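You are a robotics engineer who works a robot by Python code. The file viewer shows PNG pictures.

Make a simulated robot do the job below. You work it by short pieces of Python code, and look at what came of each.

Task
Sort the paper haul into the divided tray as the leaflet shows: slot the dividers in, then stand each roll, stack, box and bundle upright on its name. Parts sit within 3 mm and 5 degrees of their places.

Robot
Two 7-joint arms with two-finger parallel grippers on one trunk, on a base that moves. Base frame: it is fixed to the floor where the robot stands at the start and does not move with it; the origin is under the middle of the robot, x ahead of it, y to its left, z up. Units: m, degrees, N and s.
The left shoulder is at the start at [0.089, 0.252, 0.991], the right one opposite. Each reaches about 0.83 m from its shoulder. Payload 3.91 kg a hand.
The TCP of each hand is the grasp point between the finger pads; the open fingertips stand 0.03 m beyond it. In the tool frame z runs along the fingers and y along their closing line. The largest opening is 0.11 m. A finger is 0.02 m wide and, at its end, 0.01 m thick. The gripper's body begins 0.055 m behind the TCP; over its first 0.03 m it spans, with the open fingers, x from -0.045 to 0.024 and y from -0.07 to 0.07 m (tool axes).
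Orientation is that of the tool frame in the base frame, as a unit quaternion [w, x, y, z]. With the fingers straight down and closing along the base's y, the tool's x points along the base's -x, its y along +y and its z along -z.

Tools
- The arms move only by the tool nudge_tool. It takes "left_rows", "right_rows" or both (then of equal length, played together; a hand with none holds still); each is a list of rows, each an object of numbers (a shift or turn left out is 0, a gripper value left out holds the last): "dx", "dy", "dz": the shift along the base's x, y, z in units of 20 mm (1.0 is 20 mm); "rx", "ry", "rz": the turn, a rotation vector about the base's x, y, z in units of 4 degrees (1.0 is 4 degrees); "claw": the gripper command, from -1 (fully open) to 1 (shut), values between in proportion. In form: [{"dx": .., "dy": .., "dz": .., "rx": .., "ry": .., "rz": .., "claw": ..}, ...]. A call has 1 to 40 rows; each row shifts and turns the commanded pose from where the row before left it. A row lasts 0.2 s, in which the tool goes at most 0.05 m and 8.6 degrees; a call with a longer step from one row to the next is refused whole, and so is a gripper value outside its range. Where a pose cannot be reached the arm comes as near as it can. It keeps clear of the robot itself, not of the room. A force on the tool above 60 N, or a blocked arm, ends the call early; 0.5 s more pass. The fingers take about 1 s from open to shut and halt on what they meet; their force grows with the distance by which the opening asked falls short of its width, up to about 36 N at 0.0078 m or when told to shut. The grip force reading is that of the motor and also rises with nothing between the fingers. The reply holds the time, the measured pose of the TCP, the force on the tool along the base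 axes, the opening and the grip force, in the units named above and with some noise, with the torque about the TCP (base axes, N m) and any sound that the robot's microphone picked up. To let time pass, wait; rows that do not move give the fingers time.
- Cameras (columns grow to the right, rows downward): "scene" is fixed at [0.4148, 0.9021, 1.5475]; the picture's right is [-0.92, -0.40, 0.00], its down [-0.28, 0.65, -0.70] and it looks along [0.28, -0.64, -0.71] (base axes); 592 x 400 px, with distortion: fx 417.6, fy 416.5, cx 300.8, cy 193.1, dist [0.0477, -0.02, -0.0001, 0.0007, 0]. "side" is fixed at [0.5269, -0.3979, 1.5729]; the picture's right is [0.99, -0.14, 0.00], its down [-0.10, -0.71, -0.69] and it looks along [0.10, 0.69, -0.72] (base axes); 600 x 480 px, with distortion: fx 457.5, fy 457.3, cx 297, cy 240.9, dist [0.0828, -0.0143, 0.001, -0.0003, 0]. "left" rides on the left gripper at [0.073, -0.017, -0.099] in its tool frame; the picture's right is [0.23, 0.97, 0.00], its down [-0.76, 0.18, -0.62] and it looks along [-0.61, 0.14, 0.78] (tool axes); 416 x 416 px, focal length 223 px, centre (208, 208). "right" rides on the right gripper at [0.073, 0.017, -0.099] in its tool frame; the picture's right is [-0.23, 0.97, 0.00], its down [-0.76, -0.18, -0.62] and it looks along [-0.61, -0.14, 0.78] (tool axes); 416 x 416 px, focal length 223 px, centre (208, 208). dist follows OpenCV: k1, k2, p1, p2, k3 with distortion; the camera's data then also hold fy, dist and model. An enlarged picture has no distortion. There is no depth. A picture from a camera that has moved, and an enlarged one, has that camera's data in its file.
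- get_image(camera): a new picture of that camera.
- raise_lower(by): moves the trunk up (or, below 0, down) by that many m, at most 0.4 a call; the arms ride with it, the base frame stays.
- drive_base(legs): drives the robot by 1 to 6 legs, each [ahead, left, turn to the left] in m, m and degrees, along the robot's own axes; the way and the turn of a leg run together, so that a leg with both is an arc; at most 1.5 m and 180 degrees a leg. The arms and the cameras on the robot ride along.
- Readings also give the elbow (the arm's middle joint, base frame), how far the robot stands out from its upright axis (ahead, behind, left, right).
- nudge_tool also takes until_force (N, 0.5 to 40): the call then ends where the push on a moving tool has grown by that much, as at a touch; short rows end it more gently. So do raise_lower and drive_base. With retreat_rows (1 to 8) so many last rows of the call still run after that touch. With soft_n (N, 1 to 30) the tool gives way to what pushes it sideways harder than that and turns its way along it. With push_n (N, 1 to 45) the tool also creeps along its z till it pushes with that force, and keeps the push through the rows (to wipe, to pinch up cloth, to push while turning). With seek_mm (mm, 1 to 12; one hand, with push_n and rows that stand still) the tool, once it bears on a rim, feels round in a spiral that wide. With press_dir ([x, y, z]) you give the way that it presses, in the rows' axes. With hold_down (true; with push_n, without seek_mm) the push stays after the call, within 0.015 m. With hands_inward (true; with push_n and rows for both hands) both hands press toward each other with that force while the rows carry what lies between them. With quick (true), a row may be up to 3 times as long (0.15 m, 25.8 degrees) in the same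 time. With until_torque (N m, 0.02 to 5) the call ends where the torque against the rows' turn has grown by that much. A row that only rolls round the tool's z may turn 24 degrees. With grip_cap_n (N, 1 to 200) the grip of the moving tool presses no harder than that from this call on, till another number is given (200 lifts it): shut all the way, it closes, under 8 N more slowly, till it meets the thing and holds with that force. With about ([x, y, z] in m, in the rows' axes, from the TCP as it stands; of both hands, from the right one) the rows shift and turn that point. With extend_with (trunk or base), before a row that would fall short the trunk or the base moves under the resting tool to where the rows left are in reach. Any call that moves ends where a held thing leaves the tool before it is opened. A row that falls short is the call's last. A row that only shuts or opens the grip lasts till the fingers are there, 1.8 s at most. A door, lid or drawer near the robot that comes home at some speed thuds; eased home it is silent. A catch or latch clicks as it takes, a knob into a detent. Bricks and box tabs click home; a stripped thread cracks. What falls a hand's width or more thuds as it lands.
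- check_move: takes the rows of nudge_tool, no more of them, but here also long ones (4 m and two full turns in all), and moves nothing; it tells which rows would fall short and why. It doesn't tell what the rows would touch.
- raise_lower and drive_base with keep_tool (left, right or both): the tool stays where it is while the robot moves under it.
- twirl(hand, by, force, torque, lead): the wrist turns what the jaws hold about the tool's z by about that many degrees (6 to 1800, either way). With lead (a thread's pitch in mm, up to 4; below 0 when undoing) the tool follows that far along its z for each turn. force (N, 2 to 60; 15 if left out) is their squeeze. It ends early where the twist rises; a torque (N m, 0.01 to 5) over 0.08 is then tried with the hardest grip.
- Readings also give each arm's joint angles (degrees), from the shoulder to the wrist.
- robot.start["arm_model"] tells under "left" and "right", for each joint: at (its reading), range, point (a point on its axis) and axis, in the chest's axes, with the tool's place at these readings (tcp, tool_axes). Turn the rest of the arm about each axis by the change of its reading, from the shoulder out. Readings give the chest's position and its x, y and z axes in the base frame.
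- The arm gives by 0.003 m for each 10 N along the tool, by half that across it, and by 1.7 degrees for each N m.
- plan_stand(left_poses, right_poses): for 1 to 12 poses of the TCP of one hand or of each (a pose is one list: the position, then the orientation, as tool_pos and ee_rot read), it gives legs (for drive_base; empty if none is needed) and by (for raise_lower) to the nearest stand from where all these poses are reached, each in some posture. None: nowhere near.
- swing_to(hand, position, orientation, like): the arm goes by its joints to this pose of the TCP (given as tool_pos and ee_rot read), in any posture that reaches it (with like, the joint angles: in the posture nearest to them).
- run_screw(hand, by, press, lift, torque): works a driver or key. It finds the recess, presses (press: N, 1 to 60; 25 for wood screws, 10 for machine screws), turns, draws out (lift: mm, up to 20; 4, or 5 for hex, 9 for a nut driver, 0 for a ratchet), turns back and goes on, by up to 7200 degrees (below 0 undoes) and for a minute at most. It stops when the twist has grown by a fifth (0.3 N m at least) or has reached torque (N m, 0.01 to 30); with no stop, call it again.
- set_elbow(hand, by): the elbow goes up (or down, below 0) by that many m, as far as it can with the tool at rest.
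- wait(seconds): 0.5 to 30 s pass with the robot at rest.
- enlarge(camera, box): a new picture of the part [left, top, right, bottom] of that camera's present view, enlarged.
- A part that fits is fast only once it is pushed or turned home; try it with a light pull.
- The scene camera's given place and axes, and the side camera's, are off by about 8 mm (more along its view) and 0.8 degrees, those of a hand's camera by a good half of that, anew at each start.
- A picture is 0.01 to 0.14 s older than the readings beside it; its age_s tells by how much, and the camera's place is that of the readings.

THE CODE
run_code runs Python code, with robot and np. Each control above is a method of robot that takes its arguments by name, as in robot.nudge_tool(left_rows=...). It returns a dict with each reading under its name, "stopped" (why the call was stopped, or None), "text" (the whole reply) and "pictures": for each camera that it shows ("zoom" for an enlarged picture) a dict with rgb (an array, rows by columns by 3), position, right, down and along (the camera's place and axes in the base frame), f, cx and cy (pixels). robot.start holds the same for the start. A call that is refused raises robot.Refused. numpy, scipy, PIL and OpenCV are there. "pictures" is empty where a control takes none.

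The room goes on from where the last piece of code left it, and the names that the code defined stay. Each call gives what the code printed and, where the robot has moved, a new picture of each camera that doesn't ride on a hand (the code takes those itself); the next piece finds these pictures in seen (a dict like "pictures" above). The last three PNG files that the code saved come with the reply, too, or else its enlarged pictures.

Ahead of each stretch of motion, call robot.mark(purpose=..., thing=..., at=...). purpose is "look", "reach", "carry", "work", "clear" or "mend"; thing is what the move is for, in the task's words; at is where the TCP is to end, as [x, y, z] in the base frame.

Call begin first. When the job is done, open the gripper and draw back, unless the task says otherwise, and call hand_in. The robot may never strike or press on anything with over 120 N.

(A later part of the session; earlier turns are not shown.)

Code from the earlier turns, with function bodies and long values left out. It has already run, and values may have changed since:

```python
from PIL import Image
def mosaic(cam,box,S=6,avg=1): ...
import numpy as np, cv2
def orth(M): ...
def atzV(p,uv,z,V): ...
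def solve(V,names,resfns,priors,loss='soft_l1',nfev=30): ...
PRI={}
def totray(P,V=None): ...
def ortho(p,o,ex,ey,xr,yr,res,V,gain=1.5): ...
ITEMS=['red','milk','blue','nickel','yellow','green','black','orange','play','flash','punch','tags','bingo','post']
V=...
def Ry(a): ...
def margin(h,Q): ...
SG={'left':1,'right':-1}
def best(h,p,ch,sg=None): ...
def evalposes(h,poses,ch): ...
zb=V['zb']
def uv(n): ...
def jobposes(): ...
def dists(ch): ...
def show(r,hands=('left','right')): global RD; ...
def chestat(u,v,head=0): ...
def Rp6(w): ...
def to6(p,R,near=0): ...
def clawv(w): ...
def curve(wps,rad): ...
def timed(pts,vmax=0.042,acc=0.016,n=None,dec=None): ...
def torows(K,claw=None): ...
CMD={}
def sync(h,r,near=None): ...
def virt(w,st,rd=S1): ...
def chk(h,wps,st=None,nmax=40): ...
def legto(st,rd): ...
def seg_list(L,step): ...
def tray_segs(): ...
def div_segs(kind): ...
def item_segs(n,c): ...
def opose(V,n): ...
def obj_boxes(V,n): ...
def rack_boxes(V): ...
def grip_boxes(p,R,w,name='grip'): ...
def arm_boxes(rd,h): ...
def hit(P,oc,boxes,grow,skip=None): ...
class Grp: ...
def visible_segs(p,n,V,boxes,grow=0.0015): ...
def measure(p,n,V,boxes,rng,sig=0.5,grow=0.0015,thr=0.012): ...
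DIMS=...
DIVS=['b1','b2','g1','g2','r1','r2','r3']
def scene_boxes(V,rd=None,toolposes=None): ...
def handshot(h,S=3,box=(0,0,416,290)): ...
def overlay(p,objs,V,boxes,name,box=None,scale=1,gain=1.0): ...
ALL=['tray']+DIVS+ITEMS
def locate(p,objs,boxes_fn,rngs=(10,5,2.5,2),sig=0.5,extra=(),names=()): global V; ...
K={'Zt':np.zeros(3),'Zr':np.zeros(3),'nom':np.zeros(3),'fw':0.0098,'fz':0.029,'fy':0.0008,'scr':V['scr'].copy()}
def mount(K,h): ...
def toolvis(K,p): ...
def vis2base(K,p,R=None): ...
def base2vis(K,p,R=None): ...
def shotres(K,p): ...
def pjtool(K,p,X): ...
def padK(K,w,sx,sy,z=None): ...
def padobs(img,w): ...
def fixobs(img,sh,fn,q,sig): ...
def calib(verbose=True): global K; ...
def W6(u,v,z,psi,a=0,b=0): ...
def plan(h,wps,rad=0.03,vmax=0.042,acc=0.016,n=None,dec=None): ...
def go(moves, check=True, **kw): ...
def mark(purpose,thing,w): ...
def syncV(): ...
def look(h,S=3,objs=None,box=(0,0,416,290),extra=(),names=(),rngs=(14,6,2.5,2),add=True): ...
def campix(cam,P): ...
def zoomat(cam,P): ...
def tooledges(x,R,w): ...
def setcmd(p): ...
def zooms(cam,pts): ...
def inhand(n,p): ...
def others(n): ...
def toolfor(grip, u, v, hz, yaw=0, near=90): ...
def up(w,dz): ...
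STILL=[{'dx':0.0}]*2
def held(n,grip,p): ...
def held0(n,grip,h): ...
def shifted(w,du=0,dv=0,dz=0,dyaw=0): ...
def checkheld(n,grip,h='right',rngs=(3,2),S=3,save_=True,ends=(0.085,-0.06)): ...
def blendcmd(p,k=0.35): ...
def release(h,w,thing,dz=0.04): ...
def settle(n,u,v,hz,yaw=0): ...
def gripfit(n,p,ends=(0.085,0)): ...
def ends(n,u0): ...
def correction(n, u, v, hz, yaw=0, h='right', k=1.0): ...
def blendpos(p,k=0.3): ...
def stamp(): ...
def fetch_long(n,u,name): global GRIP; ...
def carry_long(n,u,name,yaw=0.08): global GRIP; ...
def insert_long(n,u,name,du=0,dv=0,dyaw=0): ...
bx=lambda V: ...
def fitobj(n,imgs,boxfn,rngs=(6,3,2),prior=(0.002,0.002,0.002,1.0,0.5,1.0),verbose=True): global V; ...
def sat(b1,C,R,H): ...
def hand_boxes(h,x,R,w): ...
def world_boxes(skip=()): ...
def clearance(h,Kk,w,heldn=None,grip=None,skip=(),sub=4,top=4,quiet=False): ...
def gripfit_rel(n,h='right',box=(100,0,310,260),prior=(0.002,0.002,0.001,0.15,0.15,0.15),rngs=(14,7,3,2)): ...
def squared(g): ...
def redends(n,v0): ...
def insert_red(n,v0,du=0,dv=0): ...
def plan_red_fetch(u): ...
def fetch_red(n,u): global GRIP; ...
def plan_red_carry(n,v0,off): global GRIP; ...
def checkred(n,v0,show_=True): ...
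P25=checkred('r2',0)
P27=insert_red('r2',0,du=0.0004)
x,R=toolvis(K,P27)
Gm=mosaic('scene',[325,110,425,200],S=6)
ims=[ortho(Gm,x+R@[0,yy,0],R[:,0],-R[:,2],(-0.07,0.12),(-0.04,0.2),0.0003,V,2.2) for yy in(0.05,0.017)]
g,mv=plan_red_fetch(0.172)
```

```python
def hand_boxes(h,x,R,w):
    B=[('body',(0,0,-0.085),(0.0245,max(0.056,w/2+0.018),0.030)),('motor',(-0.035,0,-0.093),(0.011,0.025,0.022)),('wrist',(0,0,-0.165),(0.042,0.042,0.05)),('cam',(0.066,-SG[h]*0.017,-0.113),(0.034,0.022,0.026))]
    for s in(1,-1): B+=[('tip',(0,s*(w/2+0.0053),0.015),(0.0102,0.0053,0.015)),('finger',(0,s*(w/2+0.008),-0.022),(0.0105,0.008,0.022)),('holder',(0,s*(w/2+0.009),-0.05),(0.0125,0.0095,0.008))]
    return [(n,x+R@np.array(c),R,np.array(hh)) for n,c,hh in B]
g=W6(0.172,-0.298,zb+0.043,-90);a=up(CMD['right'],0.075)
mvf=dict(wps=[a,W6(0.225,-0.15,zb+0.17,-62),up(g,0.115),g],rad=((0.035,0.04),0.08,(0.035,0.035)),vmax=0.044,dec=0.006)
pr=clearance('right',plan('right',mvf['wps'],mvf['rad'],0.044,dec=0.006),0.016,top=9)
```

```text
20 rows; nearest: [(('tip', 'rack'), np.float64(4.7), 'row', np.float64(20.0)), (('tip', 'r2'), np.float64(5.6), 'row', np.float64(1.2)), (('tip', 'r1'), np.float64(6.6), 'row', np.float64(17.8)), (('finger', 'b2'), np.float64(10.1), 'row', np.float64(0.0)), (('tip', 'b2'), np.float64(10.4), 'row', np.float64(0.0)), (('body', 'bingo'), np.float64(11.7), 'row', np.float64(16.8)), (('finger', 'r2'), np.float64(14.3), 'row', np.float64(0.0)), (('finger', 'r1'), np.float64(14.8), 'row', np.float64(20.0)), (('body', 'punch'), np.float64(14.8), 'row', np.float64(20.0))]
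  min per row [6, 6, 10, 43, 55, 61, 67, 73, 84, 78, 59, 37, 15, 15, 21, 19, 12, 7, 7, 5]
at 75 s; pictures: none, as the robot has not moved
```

```python
release('right',0.016,'red divider')
mark('reach','red divider',g);mvf['post']=STILL[:1]+[{'claw':1.0}]
r=go({'right':mvf})
GRIP=gripfit_rel('r1',box=(100,0,310,260))
GRIP=squared(GRIP);GRIP=(GRIP[0],orth(GRIP[1]+np.array([[0,1,0],[1,0,0],[0,0,-1.]])))
g=shifted(toolfor(GRIP,-0.0455,-0.0625,0.003,89.9,near=0),-0.0018,0.0003,0.0008)
a=up(CMD['right'],0.095)
mv=dict(wps=[a,W6(0.245,-0.17,zb+0.155,-72),up(g,0.045),g],rad=((0.04,0.04),0.08,(0.04,0.025)),vmax=0.038,dec=0.006,post=STILL)
pr=clearance('right',plan('right',mv['wps'],mv['rad'],vmax=0.038,dec=0.006),0.002,'r1',GRIP,top=10)
a=up(CMD['right'],0.175)
mv2=dict(wps=[a,up(g,0.125),g],rad=((0.05,0.05),(0.06,0.07)),vmax=0.038,dec=0.006,post=STILL)
pr2=clearance('right',plan('right',mv2['wps'],mv2['rad'],vmax=0.038,dec=0.006),0.002,'r1',GRIP,top=10)
```

```text
t 75.7 stopped None
right uvh [-12.9   1.2  13.3] ypr [ 0.24 -0.1   0.35] F [0.0, -0.8, 0.0] T [0.01, -0.03, 0.0] w 0.0163 g 0.0 q [109  22 -98 119  79 -84  97] el [ 0.   -0.3   0.24]
["right joints allow a turn about the tool's z of: [80.0, -270.0]"]
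22 rows
t 80.5 stopped None
right uvh [ 171.4 -299.4    6.8] ypr [-89.81  -0.07   0.25] F [-3.8, 0.2, 0.5] T [0.05, 0.07, -0.08] w 0.0013 g 35.8 q [109  52 -94  87  86 -80 125] el [-0.09 -0.45  0.25]
["right joints allow a turn about the tool's z of: [40.0, -290.0]"]
   read-cmd [ 0.1 -1.1 -1.7] [ 0.23 -0.08  0.24]
   right 11 med 0.24 p90 0.37;
r1 uvh [ 172.55 -263.81  -34.23] ypr [-0.15 -0.07 -0.5 ] sd [0.15 0.22 0.93 0.1  0.15 0.14]
grip [34.19  0.4  42.08] [[-0.0058, 1.0, 0.004], [0.9999, 0.0058, -0.0109], [-0.011, 0.004, -0.9999]]
21 rows; nearest: [(('r1', 'rack'), np.float64(0.3), 'row', np.float64(0.0)), (('r1', 'b2'), np.float64(3.7), 'row', np.float64(21.0)), (('r1', 'tray'), np.float64(3.8), 'row', np.float64(21.0)), (('r1', 'b1'), np.float64(3.9), 'row', np.float64(21.0)), (('tip', 'rack'), np.float64(4.7), 'row', np.float64(0.0)), (('tip', 'b2'), np.float64(10.4), 'row', np.float64(21.0)), (('body', 'bingo'), np.float64(11.7), 'row', np.float64(2.0)), (('body', 'punch'), np.float64(14.8), 'row', np.float64(0.0)), (('cam', 'bingo'), np.float64(15.3), 'row', np.float64(0.0)), (('r1', 'bingo'), np.float64(19.1), 'row', np.float64(0.0))]
  min per row [0, 2, 12, 20, 24, 34, 56, 67, 72, 57, 54, 52, 49, 46, 43, 40, 35, 21, 14, 8, 4]
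23 rows; nearest: [(('r1', 'rack'), np.float64(0.3), 'row', np.float64(0.0)), (('r1', 'b2'), np.float64(3.7), 'row', np.float64(23.0)), (('r1', 'tray'), np.float64(3.8), 'row', np.float64(23.0)), (('r1', 'b1'), np.float64(3.9), 'row', np.float64(23.0)), (('tip', 'rack'), np.float64(4.7), 'row', np.float64(0.0)), (('tip', 'b2'), np.float64(10.4), 'row', np.float64(23.0)), (('body', 'bingo'), np.float64(11.7), 'row', np.float64(2.0)), (('body', 'punch'), np.float64(14.8), 'row', np.float64(0.0)), (('cam', 'bingo'), np.float64(15.3), 'row', np.float64(0.0)), (('r1', 'bingo'), np.float64(16.6), 'row', np.float64(4.8))]
  min per row [0, 3, 12, 19, 17, 24, 46, 48, 47, 46, 45, 44, 43, 42, 41, 56, 80, 73, 45, 23, 15, 8, 4]
at 81 s; pictures: scene, side, a.png
```

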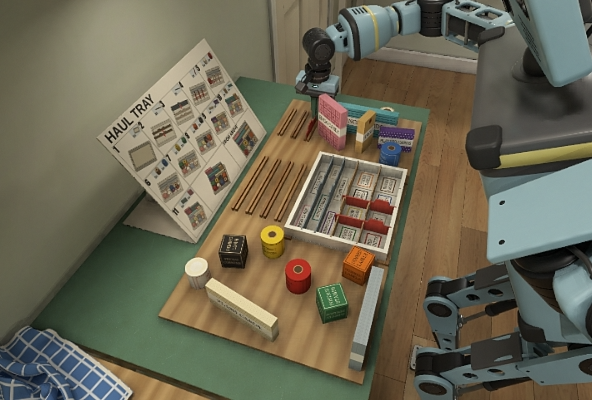

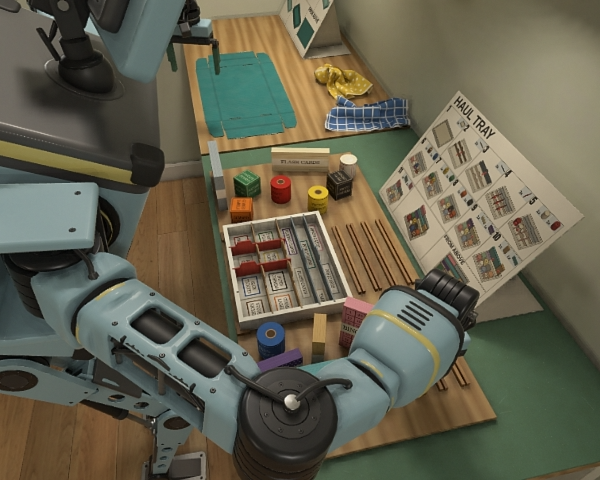

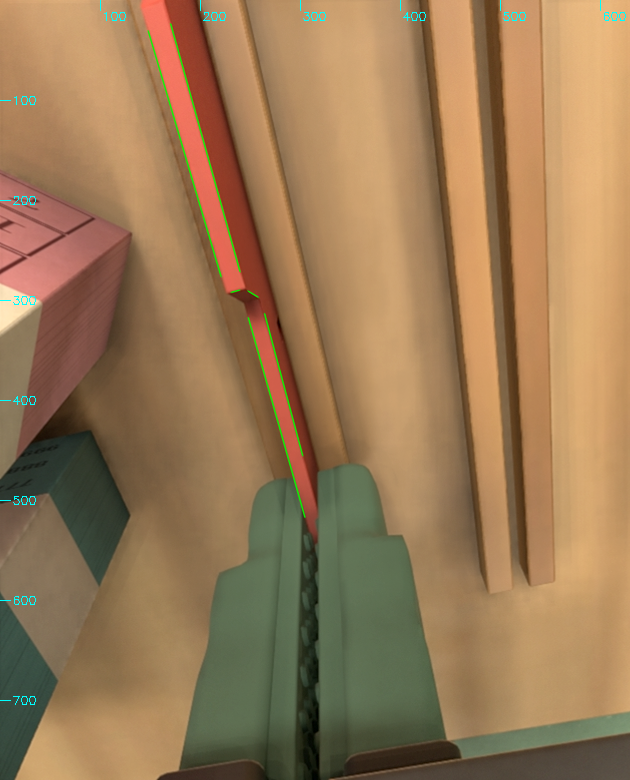

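```python
mark('carry','red divider',up(g,-0.031));r=go({'right':mv})
P28=checkred('r1',-0.0625)
```

```text
23 rows
t 85.2 stopped None
right uvh [-13.5 -62.6  43.9] ypr [-0.1  -0.1   0.23] F [-0.2, 1.0, -0.5] T [-0.06, -0.04, 0.02] w 0.0013 g 36.1 q [112  35 -95 127  82 -86  93] el [-0.03 -0.37  0.26]
["right joints allow a turn about the tool's z of: [80.0, -260.0]"]
   read-cmd [-0.  -0.2 -1.5] [ 0.04 -0.11  0.13]
h32 n 43 med 0.21 p90 0.62 shift [ 0.39 -0.22  0.27] [ 0.   -0.03  0.09] sd [0.21 0.26 0.08]
tool by camera: uvh [-12.86 -63.82  44.89] ypr [-0.04 -0.09  0.18]
by grip [-47.19 -63.92   2.91] [89.96  0.07  0.09]
   right 15 med 0.29 p90 0.73;   scene 29 med 0.18 p90 0.82;
r1 uvh [-47.24 -63.99   2.31] ypr [89.93 -0.01  0.09] sd [0.08 0.05 0.09 0.07 0.13 0.08]
dv slot/notch1/notch2 [-1.42, -1.49, -1.56] u notch [-49.74, 7.26] h [2.3, 2.31, 2.32]
at 85 s; pictures: scene, side, a.png
```

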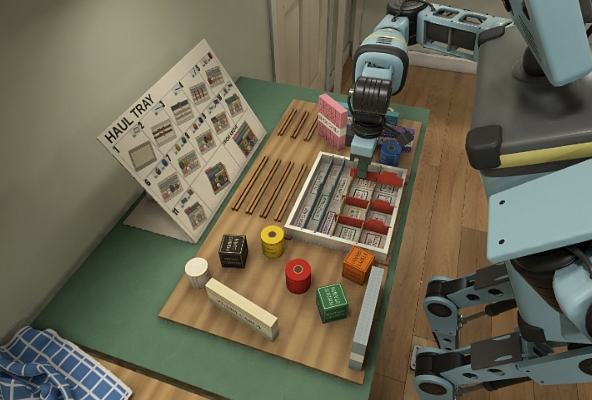

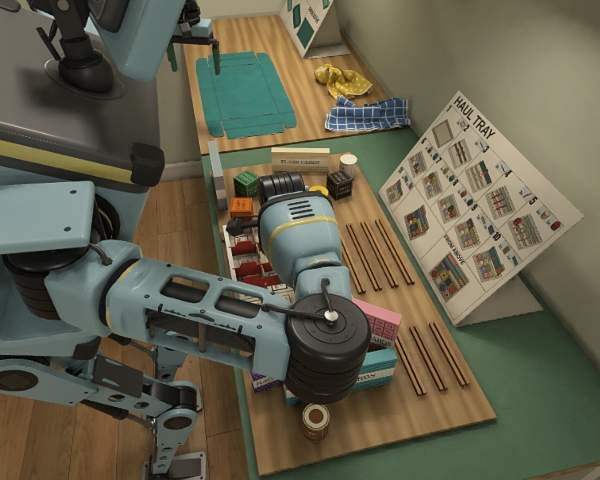

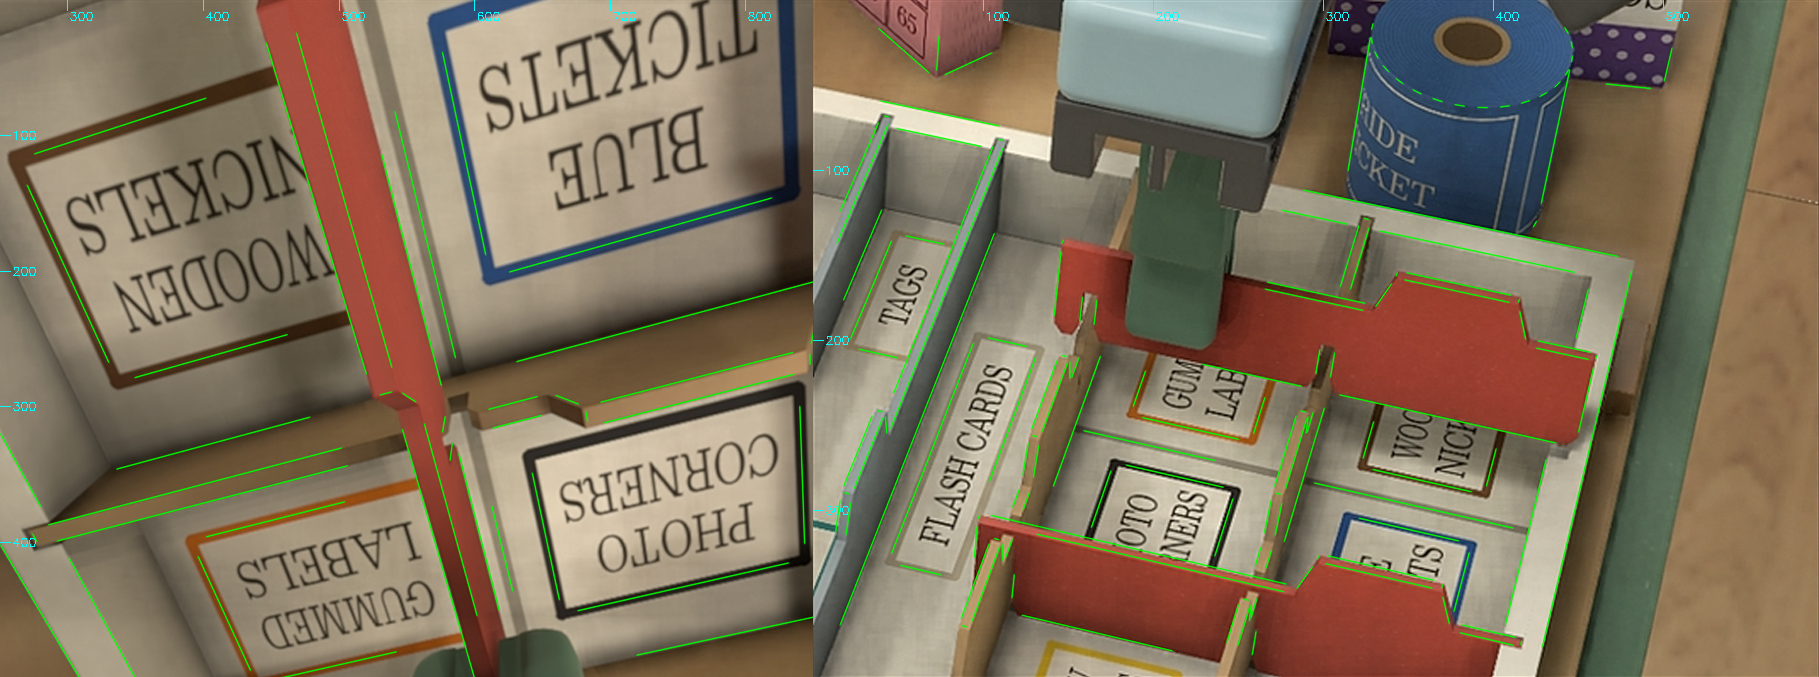

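```python
GRIP=inhand('r1',P28)
g=shifted(CMD['right'],0.0011,0.00085,-0.0005)
r=go({'right':dict(wps=[g],n=2,post=STILL[:1])})
P29=checkred('r1',-0.0625)
```

```text
3 rows
t 86.1 stopped None
right uvh [-12.4 -62.1  45.3] ypr [-0.1  -0.1   0.23] F [-0.3, 0.1, -0.4] T [0.01, 0.0, 0.02] w 0.0013 g 36.3 q [112  34 -95 127  82 -86  93] el [-0.03 -0.37  0.26]
["right joints allow a turn about the tool's z of: [80.0, -260.0]"]
   read-cmd [ 0.  -0.6  0.4] [ 0.04 -0.11  0.13]
h33 n 45 med 0.18 p90 0.66 shift [0.29 0.47 0.94] [-0.02  0.06  0.13] sd [0.22 0.26 0.09]
tool by camera: uvh [-11.09 -62.39  44.99] ypr [-0.04 -0.09  0.17]
by grip [-45.45 -62.55   2.4 ] [89.92 -0.03  0.09]
   right 15 med 0.29 p90 0.97;   scene 27 med 0.15 p90 0.69;
r1 uvh [-45.48 -62.56   2.38] ypr [89.91 -0.03  0.11] sd [0.08 0.05 0.11 0.08 0.14 0.08]
dv slot/notch1/notch2 [0.03, -0.06, -0.15] u notch [-47.98, 9.02] h [2.35, 2.38, 2.4]
at 86 s; pictures: scene, side, a.png
```

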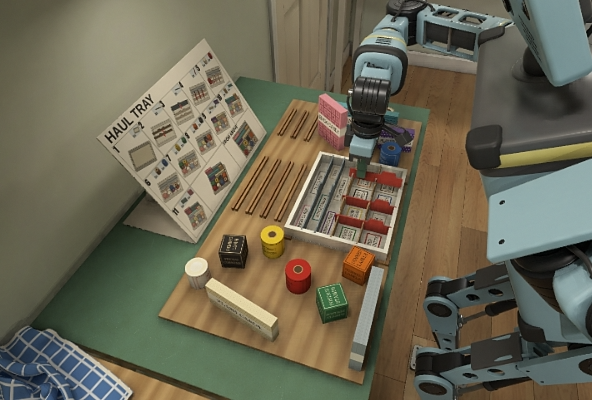

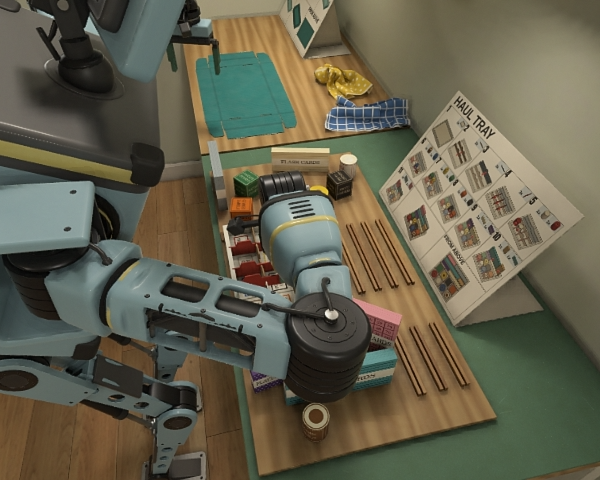

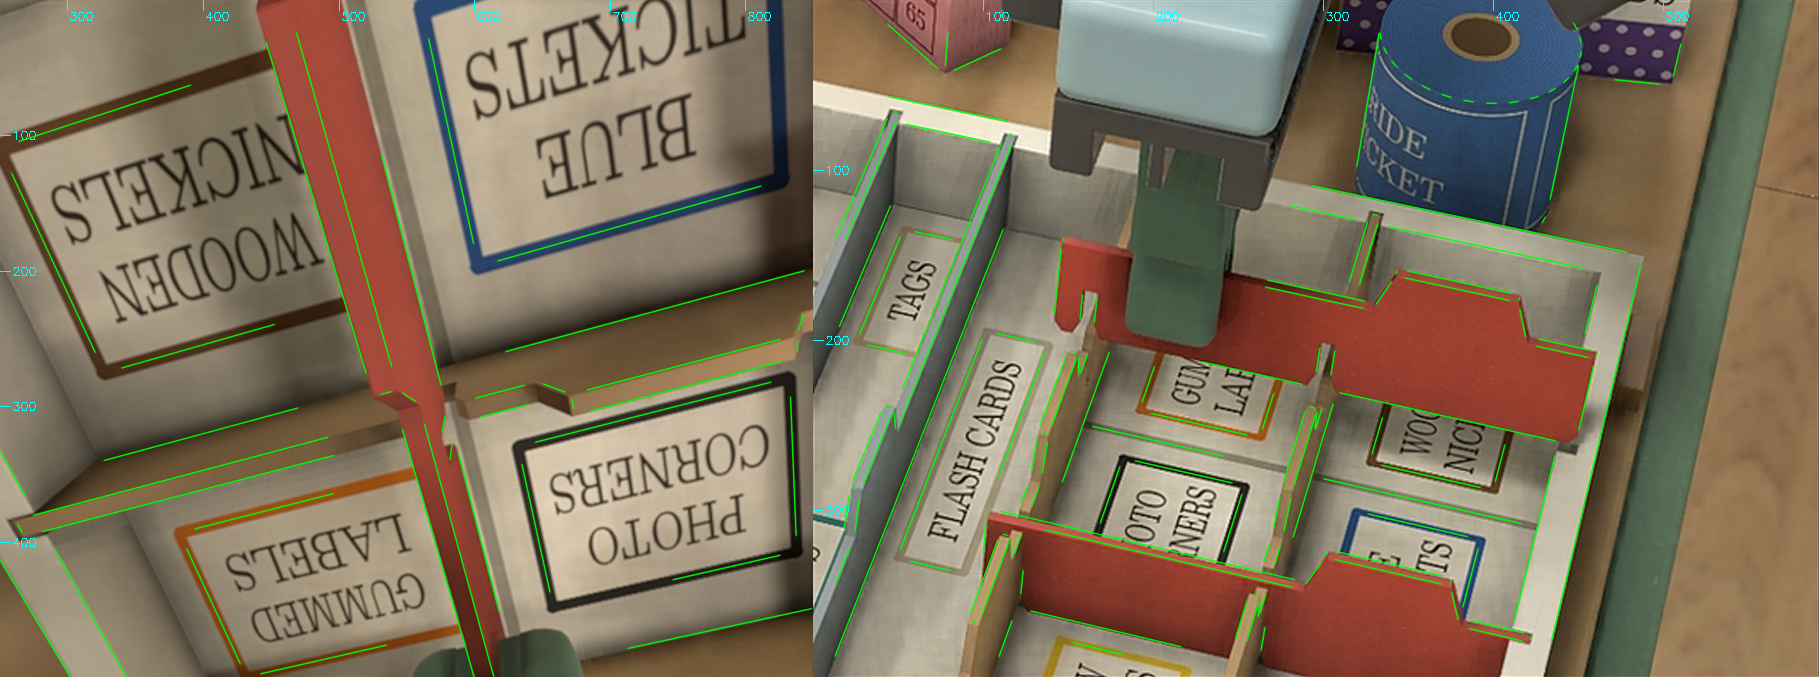

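```python
P30=insert_red('r1',-0.0625)
```

```text
10 rows
t 88.3 stopped None
right uvh [-11.8 -63.6  12.7] ypr [-0.1  -0.1   0.23] F [0.2, 0.5, 0.4] T [0.03, 0.0, -0.01] w 0.0013 g 35.8 q [109  34 -98 125  77 -84  92] el [-0.03 -0.37  0.25]
["right joints allow a turn about the tool's z of: [80.0, -260.0]"]
   read-cmd [ 0.7 -2.1 -1.9] [ 0.04 -0.11  0.13]
h34 n 33 med 0.17 p90 0.55 shift [ 1.59 -0.62 -0.65] [ 0.   -0.16  0.07] sd [0.2  0.21 0.09]
tool by camera: uvh [-11.06 -62.97  14.32] ypr [-0.05 -0.15 -0.01]
by grip [-45.29 -63.18 -28.38] [89.91 -0.21  0.16]
   right 13 med 0.31 p90 1.97;   scene 17 med 0.17 p90 0.9;
r1 uvh [-45.28 -63.01 -28.16] ypr [89.93 -0.11 -0.03] sd [0.12 0.07 0.13 0.08 0.19 0.08]
dv slot/notch1/notch2 [-0.43, -0.5, -0.57] u notch [-47.78, 9.22] h [-28.28, -28.17, -28.05]
at 88 s; pictures: scene, side, a.png
```

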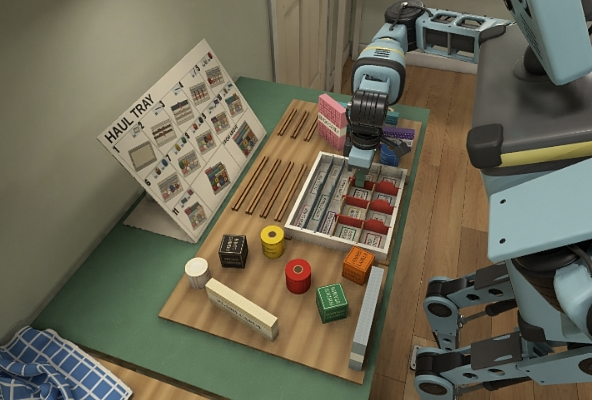

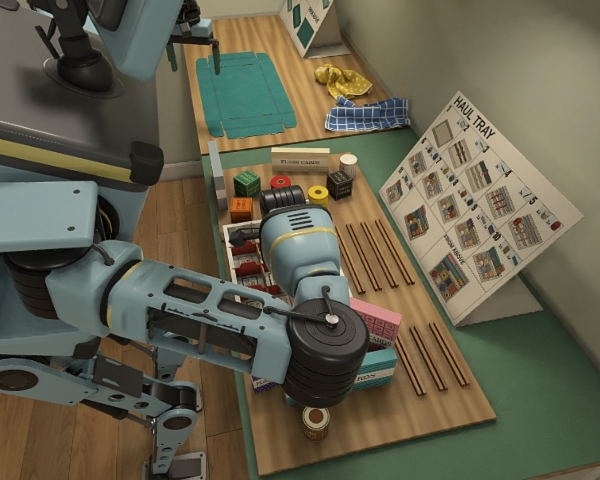

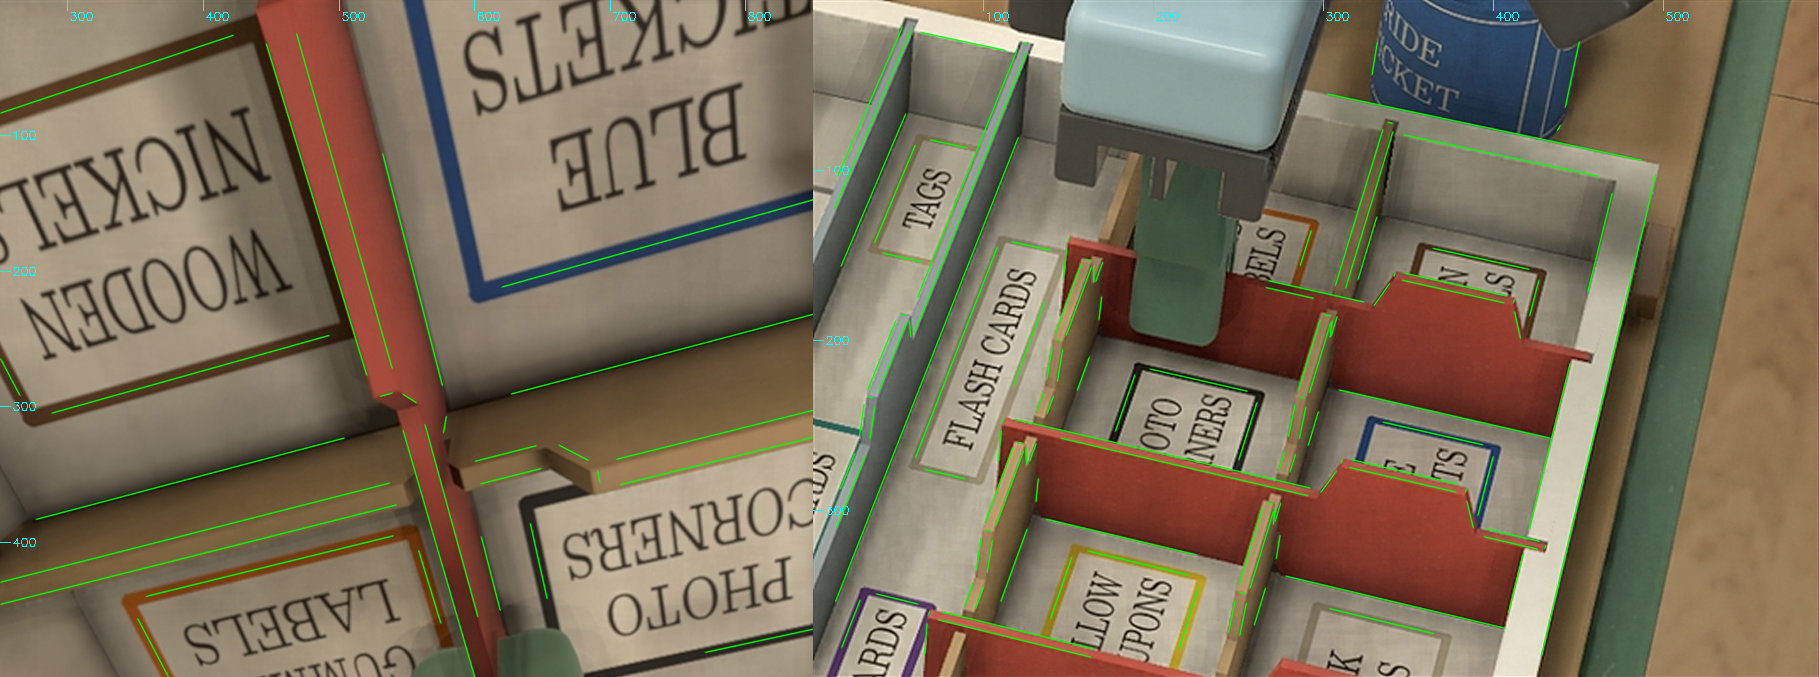

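```python
settle('r1',-0.0454,-0.0628,-0.028,90)
DEPTH={'milk':0.007,'red':0.018,'nickel':0.014,'blue':0.0095,'yellow':0.018,'green':0.017,'orange':0.017,'black':0.017,'flash':0.018,'play':0.018,'tags':0.018,'punch':0.017,'post':0.018,'bingo':0.018}
def graspW(n,psi):
    u,v=uv(n);return W6(u,v,V[n][2]+DIMS[n][2]-DEPTH[n]+K['fz'],psi)
gR=W6(-0.11,-0.53,1.0,90)
mR=dict(wps=[up(CMD['right'],0.135),gR],rad=((0.08,0.10),),vmax=0.04,claw=(0.062,0.3,0.8))
clearance('right',plan('right',mR['wps'],mR['rad'],0.04),lambda t:0.016+0.046*np.clip((t-0.3)/0.5,0,1),top=6)
CMD['left'][:3]+=[0.0006,0.0012,0.0006]
gL=graspW('milk',90);hL=up(gL,0.028)
mL=dict(wps=[up(gL,0.085),hL],rad=((0.10,0.04),),vmax=0.04,dec=0.007,claw=(0.062,0.1,0.7))
clearance('left',plan('left',mL['wps'],mL['rad'],0.04,dec=0.007),0.07,top=6)
clearance('left',timed(curve([hL,gL],0.01)),0.062,top=6);
```

```text
18 rows; nearest: [(('tip', 'r1'), np.float64(5.3), 'row', np.float64(1.2)), (('finger', 'b2'), np.float64(8.9), 'row', np.float64(0.0)), (('tip', 'b2'), np.float64(9.2), 'row', np.float64(0.0)), (('finger', 'r1'), np.float64(14.9), 'row', np.float64(0.0)), (('finger', 'b1'), np.float64(24.5), 'row', np.float64(0.0)), (('tip', 'b1'), np.float64(24.5), 'row', np.float64(0.0))]
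  min per row [5, 5, 9, 44, 72, 48, 49, 50, 50, 51, 63, 73, 73, 102, 111, 117, 139, 151]
17 rows; nearest: [(('tip', 'flash'), np.float64(9.6), 'row', np.float64(16.2)), (('tip', 'milk'), np.float64(20.1), 'row', np.float64(17.0)), (('tip', 'black'), np.float64(32.4), 'row', np.float64(17.0)), (('finger', 'flash'), np.float64(35.8), 'row', np.float64(17.0))]
  min per row [170, 168, 163, 145, 127, 109, 88, 77, 75, 72, 69, 64, 55, 40, 22, 11, 10]
3 rows; nearest: [(('tip', 'milk'), np.float64(8.9), 'row', np.float64(1.2)), (('finger', 'flash'), np.float64(9.3), 'row', np.float64(2.8)), (('tip', 'flash'), np.float64(9.6), 'row', np.float64(0.0)), (('finger', 'milk'), np.float64(22.1), 'row', np.float64(3.0)), (('finger', 'black'), np.float64(31.3), 'row', np.float64(3.0)), (('tip', 'black'), np.float64(31.6), 'row', np.float64(3.0))]
  min per row [10, 9, 9]
at 88 s; pictures: none, as the robot has not moved
```

```python
calib(False);syncV()
release('right',0.016,'red divider')
mark('reach','milk caps',gL)
r=go({'right':mR,'left':mL})
PL1=look('left',objs=ITEMS+['tray']);overlay(PL1,ALL,V,PL1['bx'](V),'a.png',scale=1.1)
print(totray(gL[:3]),totray(hL[:3]))
```

```text
cost 120.5
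t 88.9 stopped None
right uvh [-11.9 -63.7  12.7] ypr [-0.1  -0.1   0.23] F [0.0, -0.4, 0.6] T [0.0, 0.02, -0.03] w 0.0162 g 0.1 q [109  34 -98 125  77 -84  92] el [-0.03 -0.37  0.25]
["right joints allow a turn about the tool's z of: [80.0, -260.0]"]
18 rows
t 92.9 stopped None
right uvh [-109.7 -530.4  154.4] ypr [90.03  0.25  0.07] F [-0.6, 0.4, -0.2] T [0.0, 0.02, 0.02] w 0.0619 g 0.1 q [ 122  112  -83  116   93 -101  -86] el [-0.41 -0.52  0.28]
left uvh [233.7 292.3  62.8] ypr [89.7  -0.16  0.17] F [0.8, 0.4, -0.7] T [0.02, -0.03, 0.0] w 0.0617 g 0.0 q [ 102   33  -70   73 -105   97  -53] el [-0.03  0.45  0.22]
["left joints allow a turn about the tool's z of: [120.0, -230.0]", "right joints allow a turn about the tool's z of: [250.0, -80.0]"]
   read-cmd [ 1.2 -0.3  1. ] [0.07 0.25 0.08]
   read-cmd [-2.8 -1.9 -1.1] [-0.25 -0.15  0.18]
h35 n 57 med 0.5 p90 1.0 shift [-0.41  0.19  1.2 ] [ 0.13 -0.13  0.06] sd [0.14 0.15 0.17]
tool by camera: uvh [235.02 292.35  64.43] ypr [89.79 -0.21  0.04]
[0.2367 0.2939 0.0359] [0.2367 0.2939 0.0639]
at 93 s; pictures: scene, side, a.png
```

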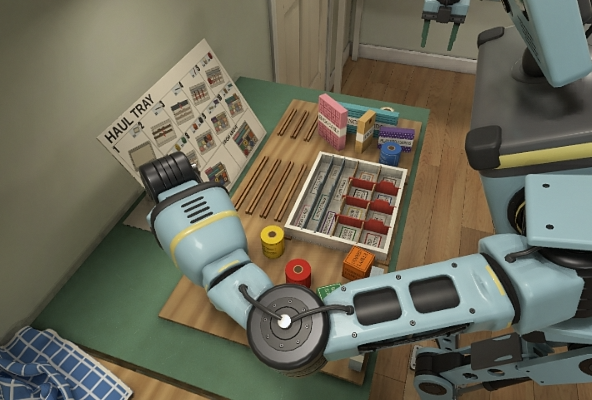

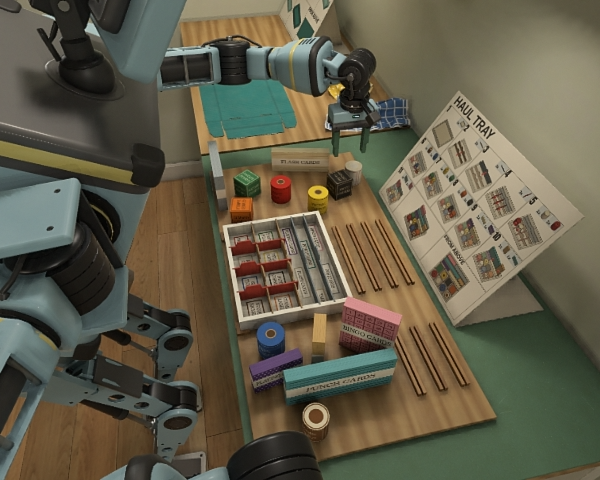

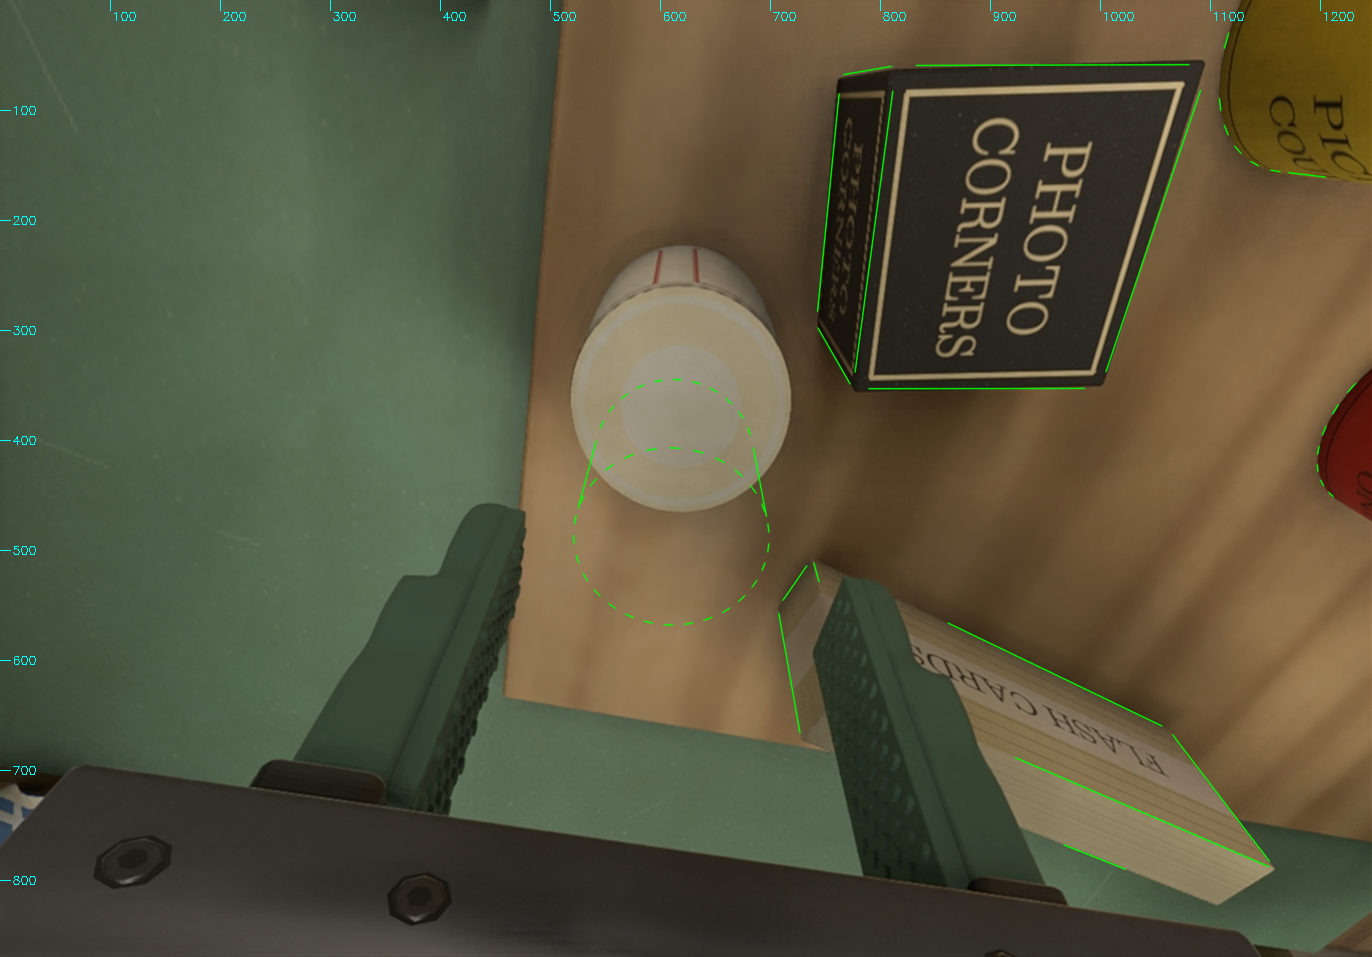

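```python
print(RD['text'])
X=atzV(PL1,(681/1.1,398/1.1),zb+0.048,V);print(totray(X));V['milk'][:2]=X[:2]
MD1=mosaic('side',[200,135,480,450]);MD1['cam']='side'
bx=PL1['bx']
fitobj('milk',[PL1,MD1],bx,rngs=(10,5,2.5,2),prior=(0.005,0.005,0.0001,0.01,0.01,0.01))
def survey(imgs,boxes,objs=ALL):
    for n in objs:
        G=[g for p in imgs for g in[measure(p,n,V,boxes,3)] if g];nv=sum(len(visible_segs(p,n,V,boxes)) for p in imgs)
        if G: r=np.concatenate([g(V)*g.sig for g in G]);print(f'{n}:{len(r)}/{nv} {np.median(np.abs(r)):.2f}',end=' | ')
        else: print(f'{n}:0/{nv}',end=' | ')
    print()
survey([MD1],bx(V))
overlay(MD1,ALL,V,bx(V),'a.png',scale=0.9,gain=1.2);
```

```text
t: 92.9
left_tool_pos: [0.7885, 0.5615, 0.909]
left_ee_rot: [0.0, 0.735, -0.678, 0.002]
left_wrist_force: [0.8, 0.4, -0.7]
left_torque: [0.02, -0.03, 0.0]
left_width: 0.0617
left_grasp_force: 0.0
left_joint angles: [102.3, 32.7, -70.4, 72.9, -105.3, 97.0, -53.0]
left_elbow: [0.5142, 0.7012, 1.0678]
right_tool_pos: [0.5169, -0.2876, 1.0006]
right_ee_rot: [0.002, 0.737, -0.676, -0.001]
right_wrist_force: [-0.6, 0.4, -0.2]
right_torque: [0.0, 0.02, 0.02]
right_width: 0.0619
right_grasp_force: 0.1
right_joint angles: [121.8, 111.7, -83.2, 116.0, 93.4, -101.1, -85.6]
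right_elbow: [0.2153, -0.3078, 1.1289]
left joints allow a turn about the tool's z of: [120.0, -230.0]
right joints allow a turn about the tool's z of: [250.0, -80.0]
trunk travel left (down, up): [-0.399, 0.116]
robot x, y, heading: [0.1965, 0.2664, 4.9]
stands out: [0.67, 0.292, 0.485, 0.679]
chest position: [0.2445, 0.2685, 1.1437]
chest axes: [[0.8879, 0.075, -0.4539], [-0.0841, 0.9965, 0.0], [0.4523, 0.0382, 0.891]]
[0.2414 0.2625 0.0139]
   left 41 med 0.3 p90 0.79;   side 36 med 0.3 p90 1.06;
milk uvh [241.02 264.56 -33.96] ypr [-4.92  0.   -0.  ] sd [0.03 0.04 0.06 0.01 0.01 0.01]
tray:167/167 0.69 | b1:54/54 1.03 | b2:55/55 0.73 | g1:65/65 0.63 | g2:63/63 1.05 | r1:34/35 0.56 | r2:32/33 1.08 | r3:31/31 0.83 | red:49/49 0.23 | milk:36/36 0.30 | blue:40/40 0.39 | nickel:10/10 0.50 | yellow:40/41 0.26 | green:20/24 0.27 | black:16/28 1.54 | orange:22/22 0.31 | play:25/32 0.56 | flash:48/48 0.63 | punch:53/54 0.62 | tags:19/19 0.42 | bingo:40/43 0.50 | post:43/43 0.28 |
at 93 s; pictures: a.png
```

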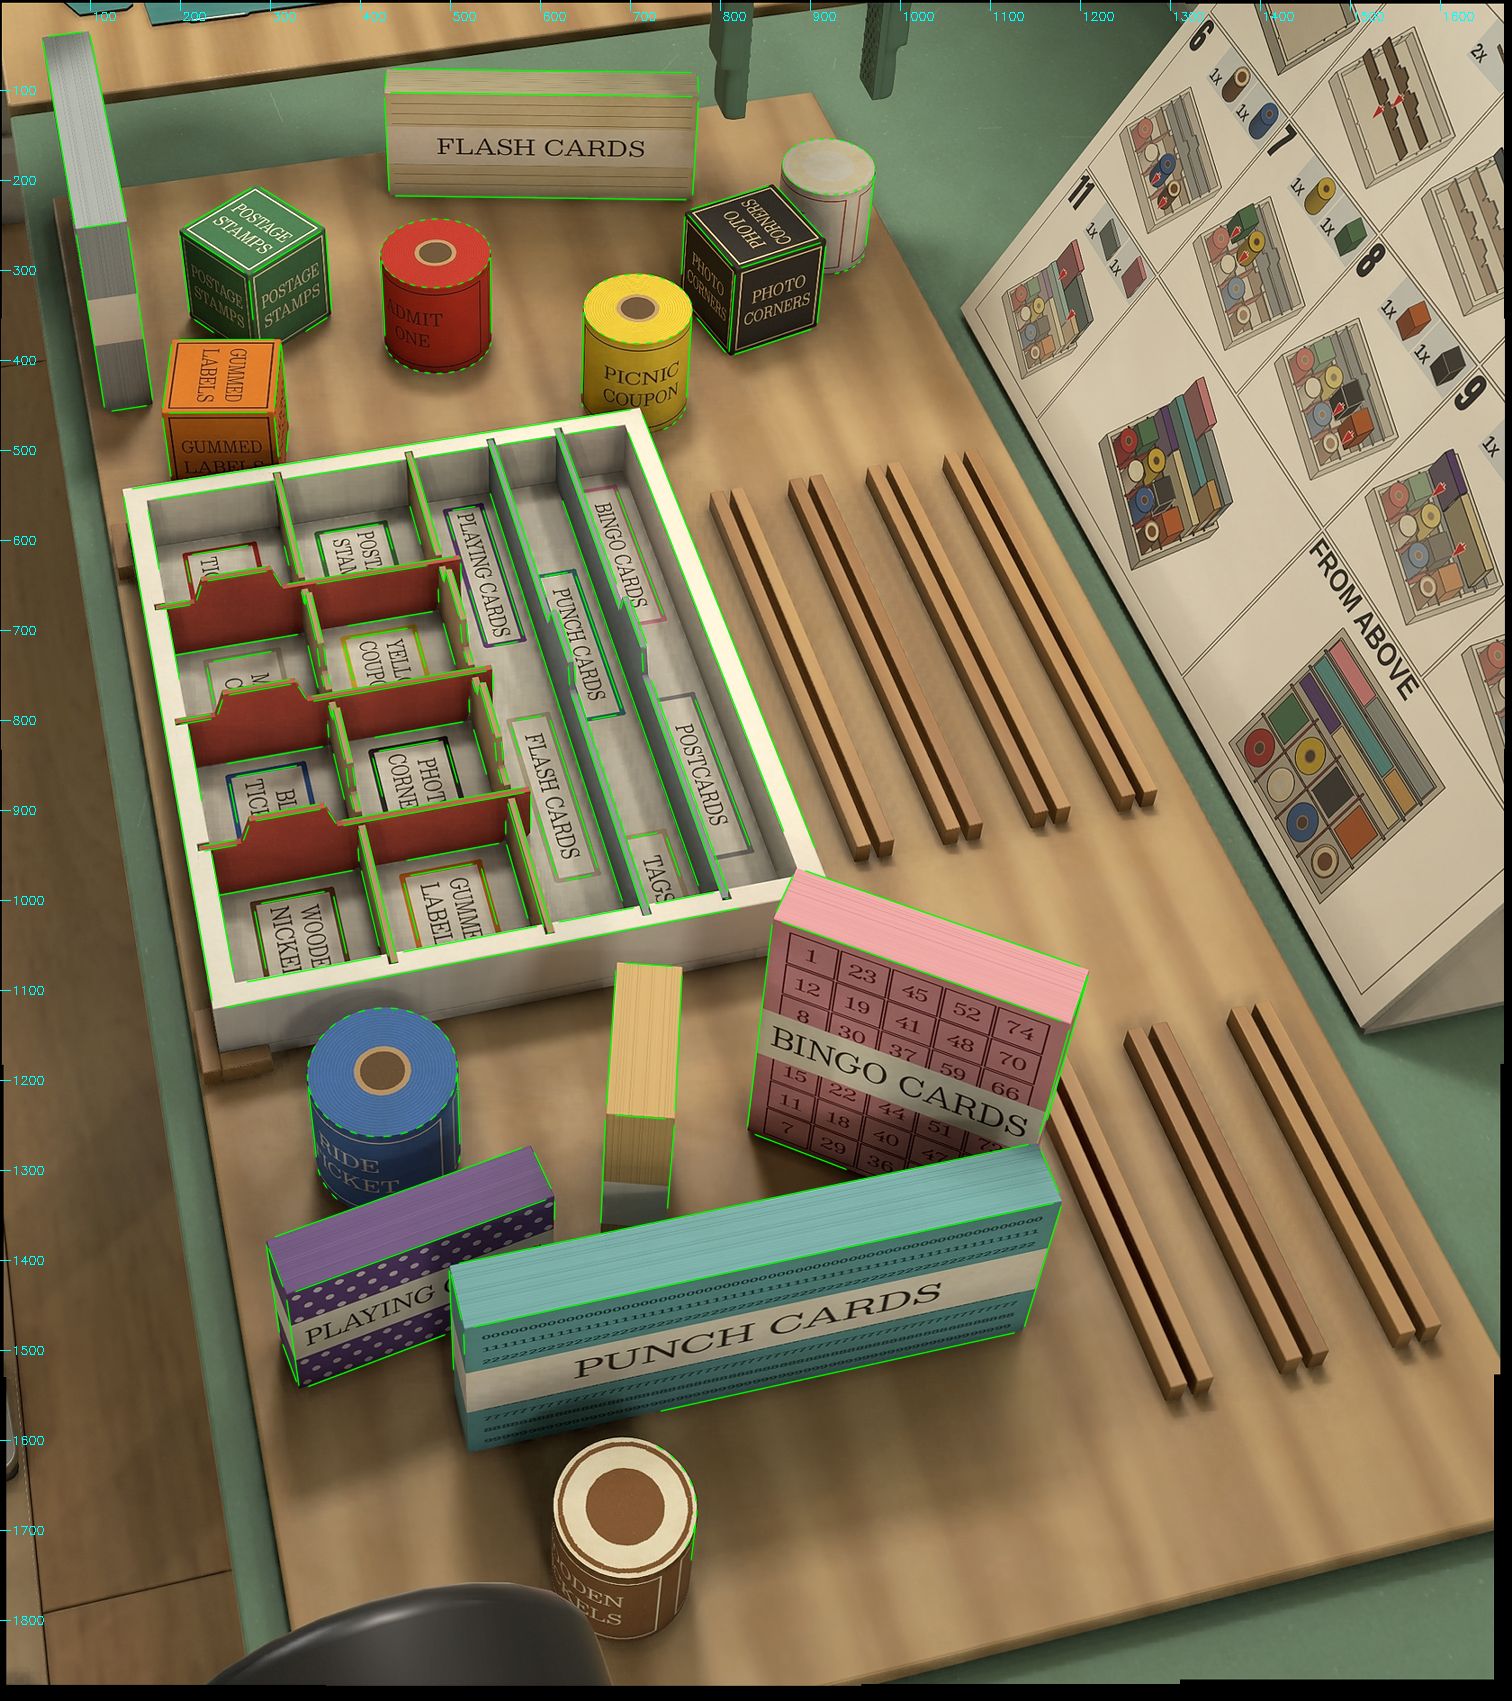

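```python
def fittray(imgs,boxes):
    global V
    T0=V['T'].copy();y0=V['Tyaw'];P=dict(PRI);P['T']=(T0,np.array([0.002,0.002,1e-5]));P['Tyaw']=(y0,1.0)
    for rng in(3,2):
        G=[g for p in imgs for g in[measure(p,'tray',V,boxes,rng)] if g];V,sd,c=solve(V,['T','Tyaw'],G,P)
    r=np.concatenate([g(V)*g.sig for g in G]);print('tray shift',np.round((V['T']-T0)*1000,2),round(V['Tyaw']-y0,3),'med',np.round(np.median(np.abs(r)),2),len(r))
fittray([MD1],bx(V))
for n in DIVS: fitobj(n,[MD1],bx,rngs=(3,2),prior=(0.0005,0.0005,0.0001,0.2,0.03,0.3),verbose=False);print(n,np.round(totray(V[n][:3])*1000,1),np.round(V[n][3:]-[V['Tyaw'],0,0],2))
for psi in(50,60,70,80):
    gL=graspW('milk',psi);a=up(gL,0.024)
    print(psi,end=' ');clearance('left',timed(curve([CMD['left'],a,gL],0.012),0.02),0.062,top=5)
```

```text
tray shift [-0.22  0.4  -0.  ] -0.055 med 0.12 169
b1 [-47.4  -0.1 -28.1] [ 0.11  0.01 -0.46]
b2 [  9.   -0.4 -27.9] [ 0.12 -0.    0.55]
g1 [ 44.9  -0.6 -28. ] [0.06 0.   0.06]
g2 [ 74.6   0.4 -28. ] [ 0.02  0.01 -0.01]
r1 [-45.1 -63.  -28. ] [89.92  0.01 -0.06]
r2 [-45.6   0.3 -28. ] [89.92  0.01  0.18]
r3 [-45.2  62.5 -28. ] [90.01  0.   -0.14]
50 13 rows; nearest: [(('tip', 'milk'), np.float64(8.2), 'row', np.float64(11.2)), (('tip', 'flash'), np.float64(9.3), 'row', np.float64(2.0)), (('finger', 'milk'), np.float64(21.9), 'row', np.float64(13.0)), (('finger', 'black'), np.float64(23.2), 'row', np.float64(13.0)), (('finger', 'flash'), np.float64(23.3), 'row', np.float64(11.5))]
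  min per row [10, 9, 9, 10, 12, 14, 16, 17, 16, 15, 11, 8, 9]
60 11 rows; nearest: [(('tip', 'milk'), np.float64(8.3), 'row', np.float64(9.2)), (('tip', 'flash'), np.float64(9.9), 'row', np.float64(0.0)), (('finger', 'black'), np.float64(18.2), 'row', np.float64(11.0)), (('tip', 'black'), np.float64(18.4), 'row', np.float64(11.0)), (('finger', 'flash'), np.float64(21.3), 'row', np.float64(9.5))]
  min per row [10, 10, 11, 11, 13, 15, 17, 15, 11, 8, 9]
70 8 rows; nearest: [(('tip', 'milk'), np.float64(8.2), 'row', np.float64(6.5)), (('tip', 'flash'), np.float64(9.9), 'row', np.float64(0.0)), (('tip', 'black'), np.float64(13.0), 'row', np.float64(8.0)), (('finger', 'black'), np.float64(18.0), 'row', np.float64(8.0)), (('finger', 'flash'), np.float64(20.0), 'row', np.float64(6.8))]
  min per row [10, 11, 13, 15, 16, 12, 8, 9]
80 5 rows; nearest: [(('tip', 'black'), np.float64(7.4), 'row', np.float64(5.0)), (('tip', 'milk'), np.float64(8.4), 'row', np.float64(3.5)), (('tip', 'flash'), np.float64(9.9), 'row', np.float64(0.0)), (('finger', 'black'), np.float64(18.0), 'row', np.float64(5.0)), (('finger', 'milk'), np.float64(21.9), 'row', np.float64(5.0))]
  min per row [10, 13, 10, 7, 7]
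at 93 s; pictures: none, as the robot has not moved
```

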